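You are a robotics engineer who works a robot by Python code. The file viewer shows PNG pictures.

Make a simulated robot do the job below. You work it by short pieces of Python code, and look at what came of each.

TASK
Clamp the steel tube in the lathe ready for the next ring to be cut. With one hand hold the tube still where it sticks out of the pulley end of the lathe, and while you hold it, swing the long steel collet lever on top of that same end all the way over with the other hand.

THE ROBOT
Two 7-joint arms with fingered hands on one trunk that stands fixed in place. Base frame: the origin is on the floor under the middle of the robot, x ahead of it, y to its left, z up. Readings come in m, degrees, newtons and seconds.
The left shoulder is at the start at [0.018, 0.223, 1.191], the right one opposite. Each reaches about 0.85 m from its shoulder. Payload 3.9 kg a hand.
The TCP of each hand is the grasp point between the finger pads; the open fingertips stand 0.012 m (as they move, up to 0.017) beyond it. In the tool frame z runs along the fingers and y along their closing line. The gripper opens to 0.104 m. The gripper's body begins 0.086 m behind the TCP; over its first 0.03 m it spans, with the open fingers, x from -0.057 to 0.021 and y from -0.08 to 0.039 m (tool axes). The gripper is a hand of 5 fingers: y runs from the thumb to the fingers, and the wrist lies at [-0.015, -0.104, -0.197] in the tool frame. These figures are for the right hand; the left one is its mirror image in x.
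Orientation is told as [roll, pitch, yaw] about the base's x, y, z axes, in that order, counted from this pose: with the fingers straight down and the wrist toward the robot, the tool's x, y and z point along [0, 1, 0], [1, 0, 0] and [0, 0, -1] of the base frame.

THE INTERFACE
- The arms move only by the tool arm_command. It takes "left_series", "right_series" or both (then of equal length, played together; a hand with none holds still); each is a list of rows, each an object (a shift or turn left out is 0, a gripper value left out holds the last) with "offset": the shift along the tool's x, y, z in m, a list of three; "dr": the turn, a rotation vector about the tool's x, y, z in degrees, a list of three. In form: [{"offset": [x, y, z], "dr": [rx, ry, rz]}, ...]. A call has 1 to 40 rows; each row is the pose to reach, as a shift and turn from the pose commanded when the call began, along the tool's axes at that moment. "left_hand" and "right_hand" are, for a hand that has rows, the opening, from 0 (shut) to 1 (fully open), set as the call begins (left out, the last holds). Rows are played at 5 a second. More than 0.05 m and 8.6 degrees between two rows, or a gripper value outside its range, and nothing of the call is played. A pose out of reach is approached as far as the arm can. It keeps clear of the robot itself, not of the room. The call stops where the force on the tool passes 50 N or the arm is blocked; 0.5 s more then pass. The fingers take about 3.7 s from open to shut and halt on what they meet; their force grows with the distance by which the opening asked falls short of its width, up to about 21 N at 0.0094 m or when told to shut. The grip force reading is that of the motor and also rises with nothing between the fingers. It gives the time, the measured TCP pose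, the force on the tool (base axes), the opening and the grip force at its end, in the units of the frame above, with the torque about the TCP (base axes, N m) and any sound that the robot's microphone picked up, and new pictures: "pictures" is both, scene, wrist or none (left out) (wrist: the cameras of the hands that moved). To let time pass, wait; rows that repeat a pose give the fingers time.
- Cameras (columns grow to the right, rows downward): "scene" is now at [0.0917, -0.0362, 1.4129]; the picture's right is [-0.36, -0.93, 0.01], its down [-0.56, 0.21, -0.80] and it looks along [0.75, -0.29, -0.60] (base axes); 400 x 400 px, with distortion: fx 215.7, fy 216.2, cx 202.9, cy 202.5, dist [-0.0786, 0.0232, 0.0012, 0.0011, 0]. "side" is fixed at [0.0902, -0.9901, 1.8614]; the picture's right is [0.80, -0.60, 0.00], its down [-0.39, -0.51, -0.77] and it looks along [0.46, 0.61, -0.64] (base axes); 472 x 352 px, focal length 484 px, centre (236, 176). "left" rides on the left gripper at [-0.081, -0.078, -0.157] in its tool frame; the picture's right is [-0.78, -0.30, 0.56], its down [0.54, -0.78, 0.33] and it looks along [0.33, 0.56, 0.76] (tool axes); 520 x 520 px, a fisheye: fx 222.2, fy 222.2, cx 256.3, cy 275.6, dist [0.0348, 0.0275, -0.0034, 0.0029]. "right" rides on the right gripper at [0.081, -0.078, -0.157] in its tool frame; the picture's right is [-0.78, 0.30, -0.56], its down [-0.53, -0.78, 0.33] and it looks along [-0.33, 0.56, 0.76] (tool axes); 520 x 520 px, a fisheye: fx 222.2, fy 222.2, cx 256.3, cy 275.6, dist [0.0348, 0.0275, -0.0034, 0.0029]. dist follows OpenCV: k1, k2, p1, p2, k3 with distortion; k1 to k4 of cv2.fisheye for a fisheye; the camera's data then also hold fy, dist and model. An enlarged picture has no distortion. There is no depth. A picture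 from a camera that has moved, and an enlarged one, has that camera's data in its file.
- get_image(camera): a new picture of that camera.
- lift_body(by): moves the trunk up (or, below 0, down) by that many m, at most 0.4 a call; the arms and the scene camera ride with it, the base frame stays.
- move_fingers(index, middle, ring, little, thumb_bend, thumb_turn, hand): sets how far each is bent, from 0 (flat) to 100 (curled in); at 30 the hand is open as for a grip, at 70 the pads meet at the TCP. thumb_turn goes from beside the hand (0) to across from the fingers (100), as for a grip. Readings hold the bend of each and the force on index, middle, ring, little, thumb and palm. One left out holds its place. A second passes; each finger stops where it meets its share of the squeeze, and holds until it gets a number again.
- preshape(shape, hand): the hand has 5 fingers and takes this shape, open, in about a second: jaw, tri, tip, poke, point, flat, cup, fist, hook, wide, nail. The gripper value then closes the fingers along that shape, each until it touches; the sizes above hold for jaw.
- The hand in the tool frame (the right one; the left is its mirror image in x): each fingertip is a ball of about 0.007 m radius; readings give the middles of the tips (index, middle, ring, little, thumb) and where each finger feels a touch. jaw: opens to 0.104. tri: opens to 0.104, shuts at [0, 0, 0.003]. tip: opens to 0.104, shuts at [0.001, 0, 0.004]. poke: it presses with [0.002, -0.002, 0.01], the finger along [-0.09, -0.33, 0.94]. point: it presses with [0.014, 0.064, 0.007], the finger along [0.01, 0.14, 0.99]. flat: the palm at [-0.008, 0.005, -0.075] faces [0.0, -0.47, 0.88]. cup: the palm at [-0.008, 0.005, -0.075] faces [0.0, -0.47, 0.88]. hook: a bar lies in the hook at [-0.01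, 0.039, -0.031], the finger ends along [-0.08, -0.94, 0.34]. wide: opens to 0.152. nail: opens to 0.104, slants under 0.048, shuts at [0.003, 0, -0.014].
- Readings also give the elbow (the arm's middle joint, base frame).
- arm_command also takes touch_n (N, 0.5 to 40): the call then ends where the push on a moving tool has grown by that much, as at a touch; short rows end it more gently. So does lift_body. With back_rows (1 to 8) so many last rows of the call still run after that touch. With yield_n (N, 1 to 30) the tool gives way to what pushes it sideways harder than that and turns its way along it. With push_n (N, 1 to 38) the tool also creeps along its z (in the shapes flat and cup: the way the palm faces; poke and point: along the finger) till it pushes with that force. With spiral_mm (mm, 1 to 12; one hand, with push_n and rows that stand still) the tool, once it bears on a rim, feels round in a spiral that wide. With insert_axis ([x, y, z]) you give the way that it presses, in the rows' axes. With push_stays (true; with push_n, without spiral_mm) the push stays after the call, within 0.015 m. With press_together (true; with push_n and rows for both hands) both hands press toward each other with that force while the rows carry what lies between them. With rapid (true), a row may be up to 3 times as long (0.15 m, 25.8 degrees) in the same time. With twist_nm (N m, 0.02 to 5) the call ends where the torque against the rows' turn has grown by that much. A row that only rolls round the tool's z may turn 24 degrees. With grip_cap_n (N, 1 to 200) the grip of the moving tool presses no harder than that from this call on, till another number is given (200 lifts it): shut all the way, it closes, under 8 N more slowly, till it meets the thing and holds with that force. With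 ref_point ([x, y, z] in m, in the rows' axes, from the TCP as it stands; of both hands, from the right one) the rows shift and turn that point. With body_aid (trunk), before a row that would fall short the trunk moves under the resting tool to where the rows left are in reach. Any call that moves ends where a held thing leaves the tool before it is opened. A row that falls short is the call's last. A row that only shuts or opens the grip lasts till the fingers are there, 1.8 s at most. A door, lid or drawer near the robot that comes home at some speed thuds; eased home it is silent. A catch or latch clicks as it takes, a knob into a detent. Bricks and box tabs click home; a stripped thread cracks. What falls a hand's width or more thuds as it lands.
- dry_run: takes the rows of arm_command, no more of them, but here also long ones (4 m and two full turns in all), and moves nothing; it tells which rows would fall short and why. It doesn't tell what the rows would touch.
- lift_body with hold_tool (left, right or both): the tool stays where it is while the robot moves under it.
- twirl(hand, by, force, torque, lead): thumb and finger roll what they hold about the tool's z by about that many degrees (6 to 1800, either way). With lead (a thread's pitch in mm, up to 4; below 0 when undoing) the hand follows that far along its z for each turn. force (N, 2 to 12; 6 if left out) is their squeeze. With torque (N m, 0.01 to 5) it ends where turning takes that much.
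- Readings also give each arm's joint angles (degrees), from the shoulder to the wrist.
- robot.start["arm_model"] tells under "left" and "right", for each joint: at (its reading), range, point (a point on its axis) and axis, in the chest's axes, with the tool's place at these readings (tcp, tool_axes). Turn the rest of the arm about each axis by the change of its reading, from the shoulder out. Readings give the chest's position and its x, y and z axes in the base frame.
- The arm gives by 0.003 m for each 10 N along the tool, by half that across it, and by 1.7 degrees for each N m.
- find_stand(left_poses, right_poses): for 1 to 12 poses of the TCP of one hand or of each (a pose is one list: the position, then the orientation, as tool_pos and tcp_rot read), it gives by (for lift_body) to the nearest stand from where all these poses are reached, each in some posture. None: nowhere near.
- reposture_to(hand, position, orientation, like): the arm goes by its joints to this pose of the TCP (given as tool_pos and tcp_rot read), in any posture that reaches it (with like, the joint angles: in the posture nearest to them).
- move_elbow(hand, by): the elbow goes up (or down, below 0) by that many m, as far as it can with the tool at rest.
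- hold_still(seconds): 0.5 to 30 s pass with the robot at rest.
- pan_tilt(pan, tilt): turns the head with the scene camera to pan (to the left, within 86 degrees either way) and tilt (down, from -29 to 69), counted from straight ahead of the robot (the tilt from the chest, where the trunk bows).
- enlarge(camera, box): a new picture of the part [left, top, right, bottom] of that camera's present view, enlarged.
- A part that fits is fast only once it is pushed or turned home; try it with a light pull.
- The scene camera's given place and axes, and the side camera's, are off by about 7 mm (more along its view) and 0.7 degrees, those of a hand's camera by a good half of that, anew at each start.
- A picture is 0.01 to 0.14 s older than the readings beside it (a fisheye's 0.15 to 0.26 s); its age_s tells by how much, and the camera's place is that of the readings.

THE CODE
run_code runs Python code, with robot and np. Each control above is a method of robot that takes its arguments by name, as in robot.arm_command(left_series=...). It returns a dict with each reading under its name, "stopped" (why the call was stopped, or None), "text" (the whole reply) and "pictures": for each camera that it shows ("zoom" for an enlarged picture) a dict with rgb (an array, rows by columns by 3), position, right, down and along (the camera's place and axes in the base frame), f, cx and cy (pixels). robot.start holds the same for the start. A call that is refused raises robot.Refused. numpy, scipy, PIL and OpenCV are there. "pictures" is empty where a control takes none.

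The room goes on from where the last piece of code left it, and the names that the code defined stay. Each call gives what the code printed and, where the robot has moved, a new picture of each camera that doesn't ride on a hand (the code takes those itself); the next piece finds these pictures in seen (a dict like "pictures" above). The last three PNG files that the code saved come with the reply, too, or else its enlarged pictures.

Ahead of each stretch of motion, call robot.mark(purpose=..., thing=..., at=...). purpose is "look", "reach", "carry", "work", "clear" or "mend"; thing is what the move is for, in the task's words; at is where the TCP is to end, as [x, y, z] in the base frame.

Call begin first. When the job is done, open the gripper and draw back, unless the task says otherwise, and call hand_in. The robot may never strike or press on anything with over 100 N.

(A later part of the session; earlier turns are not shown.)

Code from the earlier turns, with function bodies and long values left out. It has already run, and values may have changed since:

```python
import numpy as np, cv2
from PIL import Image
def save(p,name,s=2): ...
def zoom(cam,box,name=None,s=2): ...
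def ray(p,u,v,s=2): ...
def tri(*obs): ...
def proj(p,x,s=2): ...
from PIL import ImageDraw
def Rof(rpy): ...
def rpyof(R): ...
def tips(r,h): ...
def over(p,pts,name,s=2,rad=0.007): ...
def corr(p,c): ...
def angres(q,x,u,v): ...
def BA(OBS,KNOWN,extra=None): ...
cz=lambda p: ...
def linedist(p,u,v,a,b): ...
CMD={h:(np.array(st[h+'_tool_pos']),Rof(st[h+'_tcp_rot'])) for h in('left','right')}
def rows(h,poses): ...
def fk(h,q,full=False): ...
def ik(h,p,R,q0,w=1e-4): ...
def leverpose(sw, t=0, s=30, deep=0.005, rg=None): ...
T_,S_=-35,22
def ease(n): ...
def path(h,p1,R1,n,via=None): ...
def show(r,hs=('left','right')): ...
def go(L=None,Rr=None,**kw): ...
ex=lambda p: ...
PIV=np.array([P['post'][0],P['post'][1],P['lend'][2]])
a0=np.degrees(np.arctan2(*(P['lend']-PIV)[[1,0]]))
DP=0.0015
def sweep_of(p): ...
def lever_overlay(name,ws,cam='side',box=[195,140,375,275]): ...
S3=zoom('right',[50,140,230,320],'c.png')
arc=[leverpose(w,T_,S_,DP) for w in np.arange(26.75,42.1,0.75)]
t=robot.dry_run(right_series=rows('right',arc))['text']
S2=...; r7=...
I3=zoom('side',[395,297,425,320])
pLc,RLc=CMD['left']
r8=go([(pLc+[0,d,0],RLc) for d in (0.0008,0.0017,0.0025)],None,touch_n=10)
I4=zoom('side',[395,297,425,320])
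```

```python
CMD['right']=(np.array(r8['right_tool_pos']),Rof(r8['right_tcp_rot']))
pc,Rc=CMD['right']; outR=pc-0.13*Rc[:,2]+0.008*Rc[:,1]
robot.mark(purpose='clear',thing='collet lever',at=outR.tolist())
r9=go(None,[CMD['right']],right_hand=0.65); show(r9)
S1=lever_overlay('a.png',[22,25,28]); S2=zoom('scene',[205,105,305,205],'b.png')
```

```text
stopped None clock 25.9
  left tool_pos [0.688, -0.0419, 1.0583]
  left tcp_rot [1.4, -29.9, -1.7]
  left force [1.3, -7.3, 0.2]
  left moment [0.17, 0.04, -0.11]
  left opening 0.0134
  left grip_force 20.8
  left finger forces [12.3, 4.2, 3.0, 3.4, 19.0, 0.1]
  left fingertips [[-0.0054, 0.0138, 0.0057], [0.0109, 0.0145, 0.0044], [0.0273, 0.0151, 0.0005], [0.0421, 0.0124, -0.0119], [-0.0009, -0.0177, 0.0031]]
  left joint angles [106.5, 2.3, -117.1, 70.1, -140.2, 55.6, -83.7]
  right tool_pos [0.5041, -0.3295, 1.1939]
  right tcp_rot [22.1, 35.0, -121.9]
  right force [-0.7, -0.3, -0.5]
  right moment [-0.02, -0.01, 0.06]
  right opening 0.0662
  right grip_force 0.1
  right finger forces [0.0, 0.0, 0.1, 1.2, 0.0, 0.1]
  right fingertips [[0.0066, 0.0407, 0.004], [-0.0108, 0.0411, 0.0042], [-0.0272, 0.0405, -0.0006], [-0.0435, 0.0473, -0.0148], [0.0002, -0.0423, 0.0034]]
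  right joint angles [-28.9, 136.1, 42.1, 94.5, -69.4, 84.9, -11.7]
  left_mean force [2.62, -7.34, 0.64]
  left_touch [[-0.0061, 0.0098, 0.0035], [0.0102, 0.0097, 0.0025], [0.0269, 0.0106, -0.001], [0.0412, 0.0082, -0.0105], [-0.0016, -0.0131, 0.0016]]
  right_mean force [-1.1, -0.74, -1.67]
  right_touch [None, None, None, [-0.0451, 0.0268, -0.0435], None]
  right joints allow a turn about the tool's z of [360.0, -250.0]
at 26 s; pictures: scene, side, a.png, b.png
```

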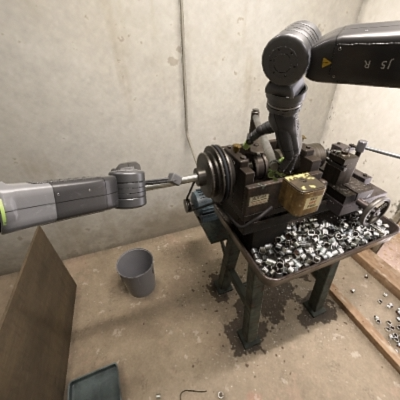

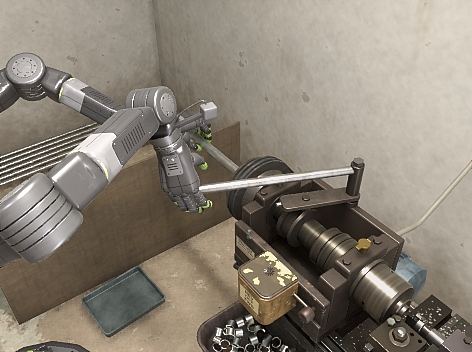

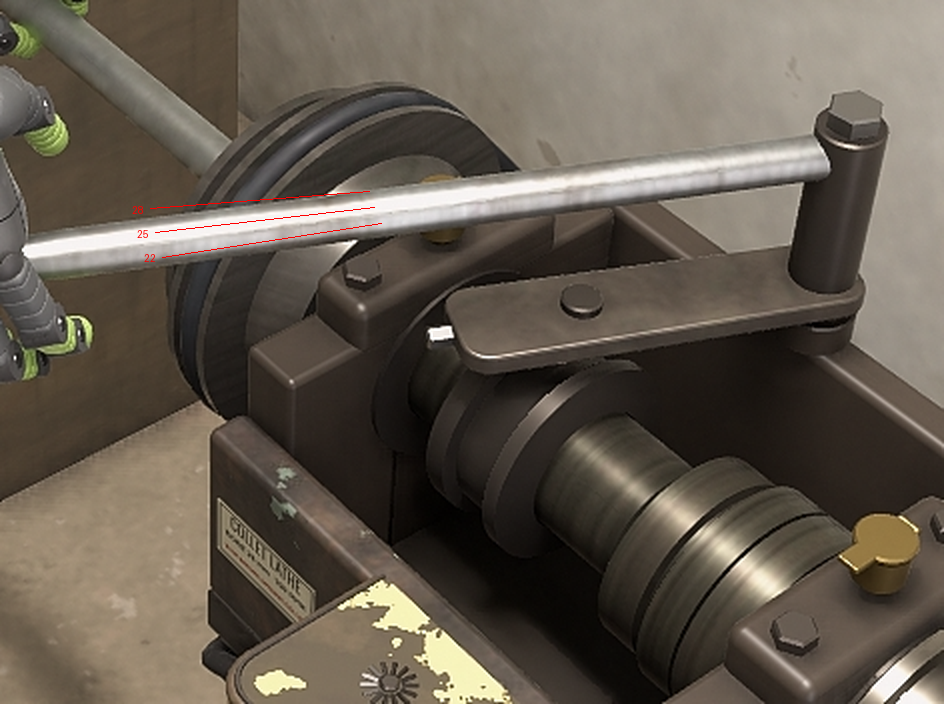

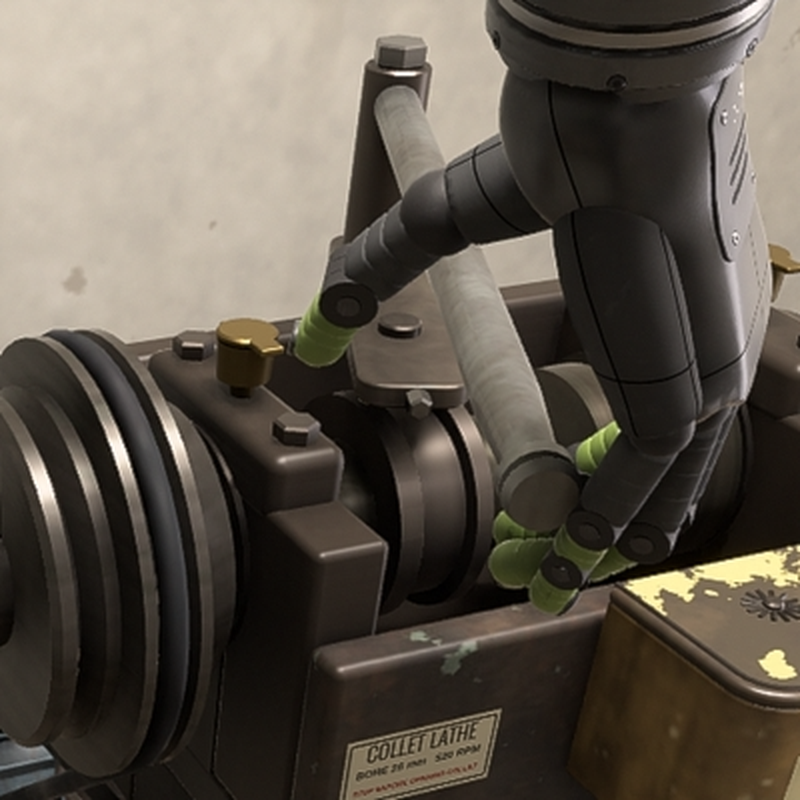

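```python
pc,Rc=CMD['right']; outR=pc-0.15*Rc[:,2]+0.018*Rc[:,1]
PR=path('right',outR,Rc,14,pc-0.015*Rc[:,2]+0.022*Rc[:,1])
pl,Rl=CMD['left']; outL=pl-0.14*Rl[:,2]
PL=[(pl,Rl)]*5+path('left',outL,Rl,9)
t=robot.dry_run(left_series=rows('left',PL),right_series=rows('right',PR))['text']; print(t)
if t.startswith('every row'):
    robot.mark(purpose='clear',thing='steel tube',at=outL.tolist())
    r10=go(PL,PR,left_hand=0.9,right_hand=0.9,pictures='wrist'); show(r10)
    S4=lever_overlay('a.png',[22,25,28]); I5=zoom('side',[370,272,472,352],'b.png'); zoom('side',[180,120,420,340],'c.png')
```

```text
every row is in reach
left fingertips at the last pose, as now bent (base frame): [[0.632, -0.047, 1.181], [0.633, -0.03, 1.182], [0.632, -0.014, 1.187], [0.623, 0.002, 1.196], [0.604, -0.041, 1.167]]
right fingertips at the last pose, as now bent (base frame): [[0.396, -0.409, 1.274], [0.385, -0.398, 1.269], [0.371, -0.388, 1.267], [0.35, -0.385, 1.269], [0.427, -0.348, 1.321]]
stopped None clock 31.9
  left tool_pos [0.6171, -0.0405, 1.179]
  left tcp_rot [1.0, -30.0, -1.2]
  left force [-0.1, -0.6, -0.2]
  left moment [0.0, -0.02, -0.01]
  left opening 0.0935
  left grip_force 0.1
  left finger forces [0.1, 0.0, 0.1, 0.1, 0.0, 0.0]
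  left fingertips [[-0.0061, 0.0542, 0.0039], [0.0104, 0.0544, 0.004], [0.0276, 0.0537, 0.0008], [0.0432, 0.0539, -0.0174], [0.0002, -0.0551, 0.003]]
  left joint angles [121.5, 8.1, -110.0, 85.8, -128.5, 66.3, -88.3]
  right tool_pos [0.4059, -0.3769, 1.3004]
  right tcp_rot [22.1, 34.9, -122.0]
  right force [0.1, 0.0, 0.7]
  right moment [0.0, -0.03, 0.01]
  right opening 0.0921
  right grip_force 0.1
  right finger forces [0.0, 0.0, 0.0, 0.0, 0.0, 0.1]
  right fingertips [[0.006, 0.0544, 0.0031], [-0.0103, 0.0537, 0.0042], [-0.0274, 0.0536, -0.0009], [-0.0427, 0.0536, -0.0168], [-0.0002, -0.0544, 0.003]]
  right joint angles [-9.2, 128.0, 42.2, 95.4, -65.7, 103.6, -19.2]
  left joints allow a turn about the tool's z of [50.0, -80.0]
  right joints allow a turn about the tool's z of [200.0, -150.0]
at 32 s; pictures: scene, side, a.png, b.png, c.png
```

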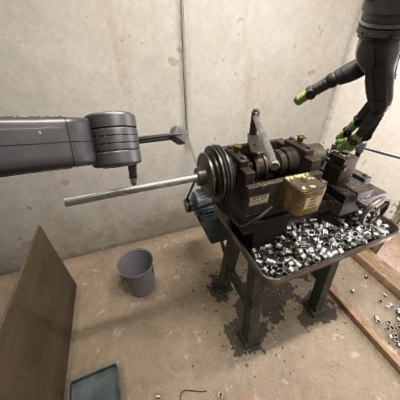

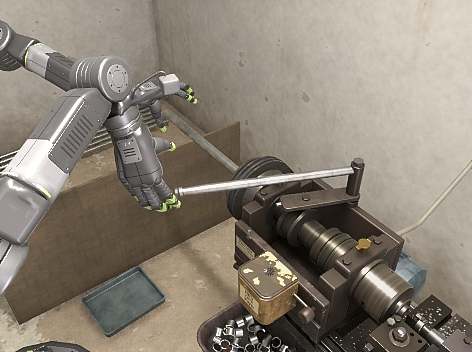

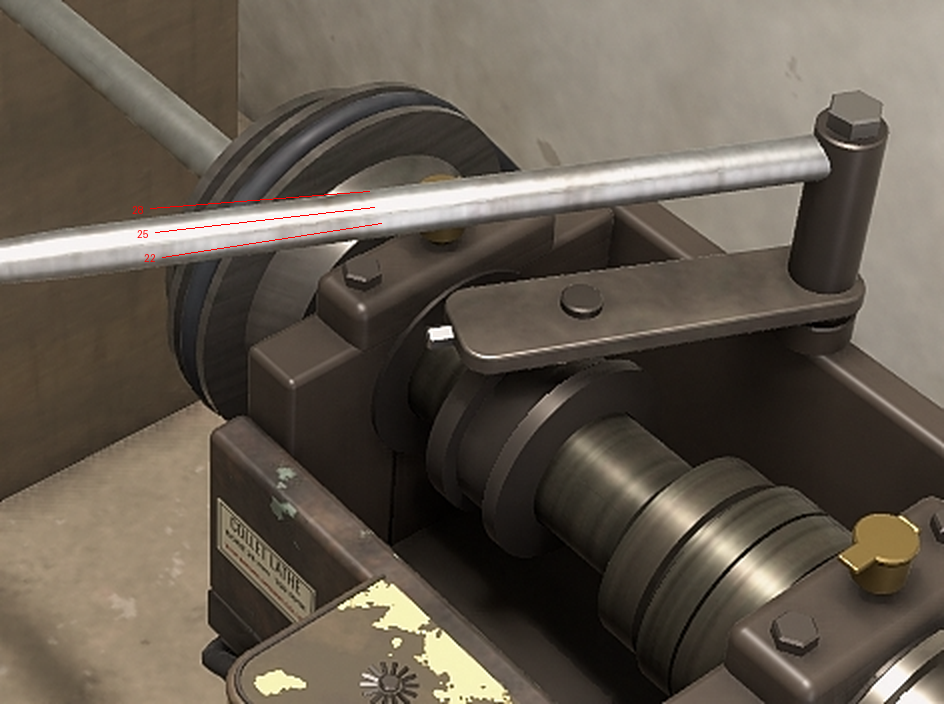

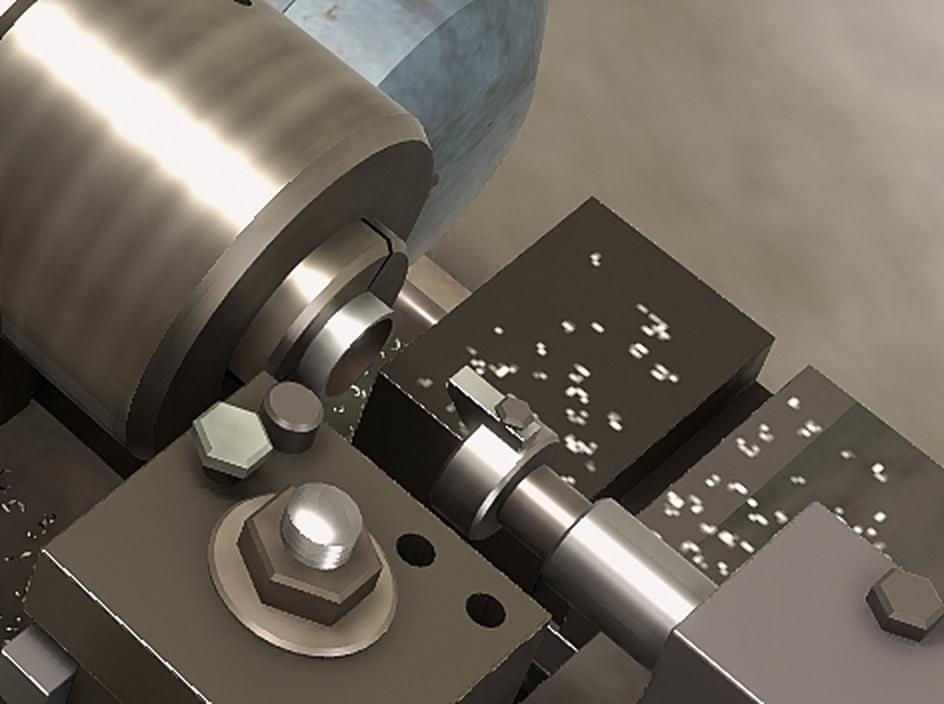

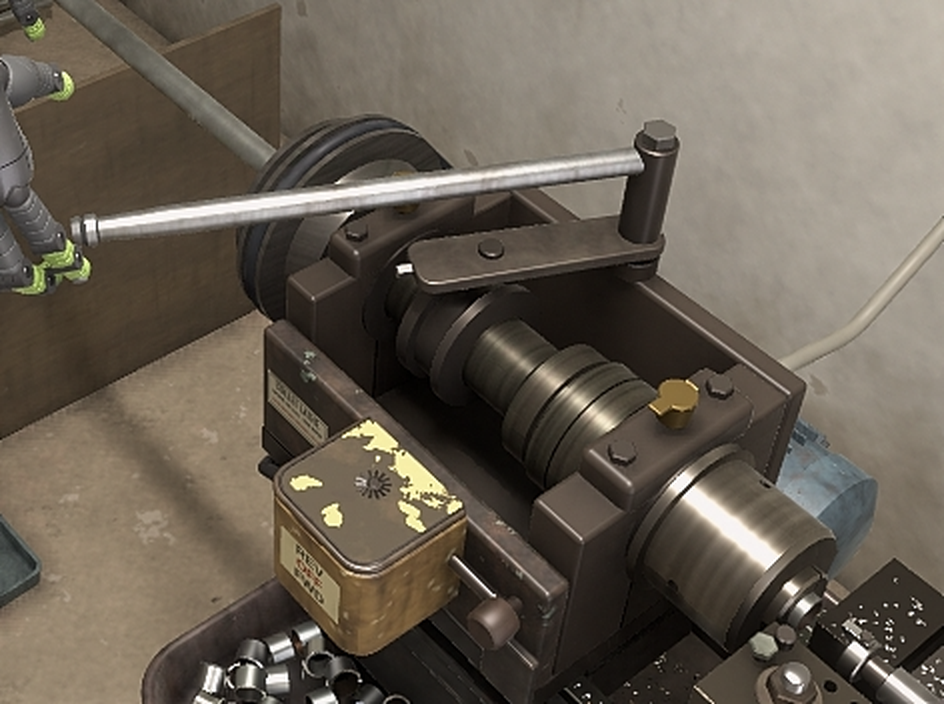

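Request:
hand_in()

```text
Handed in.
```

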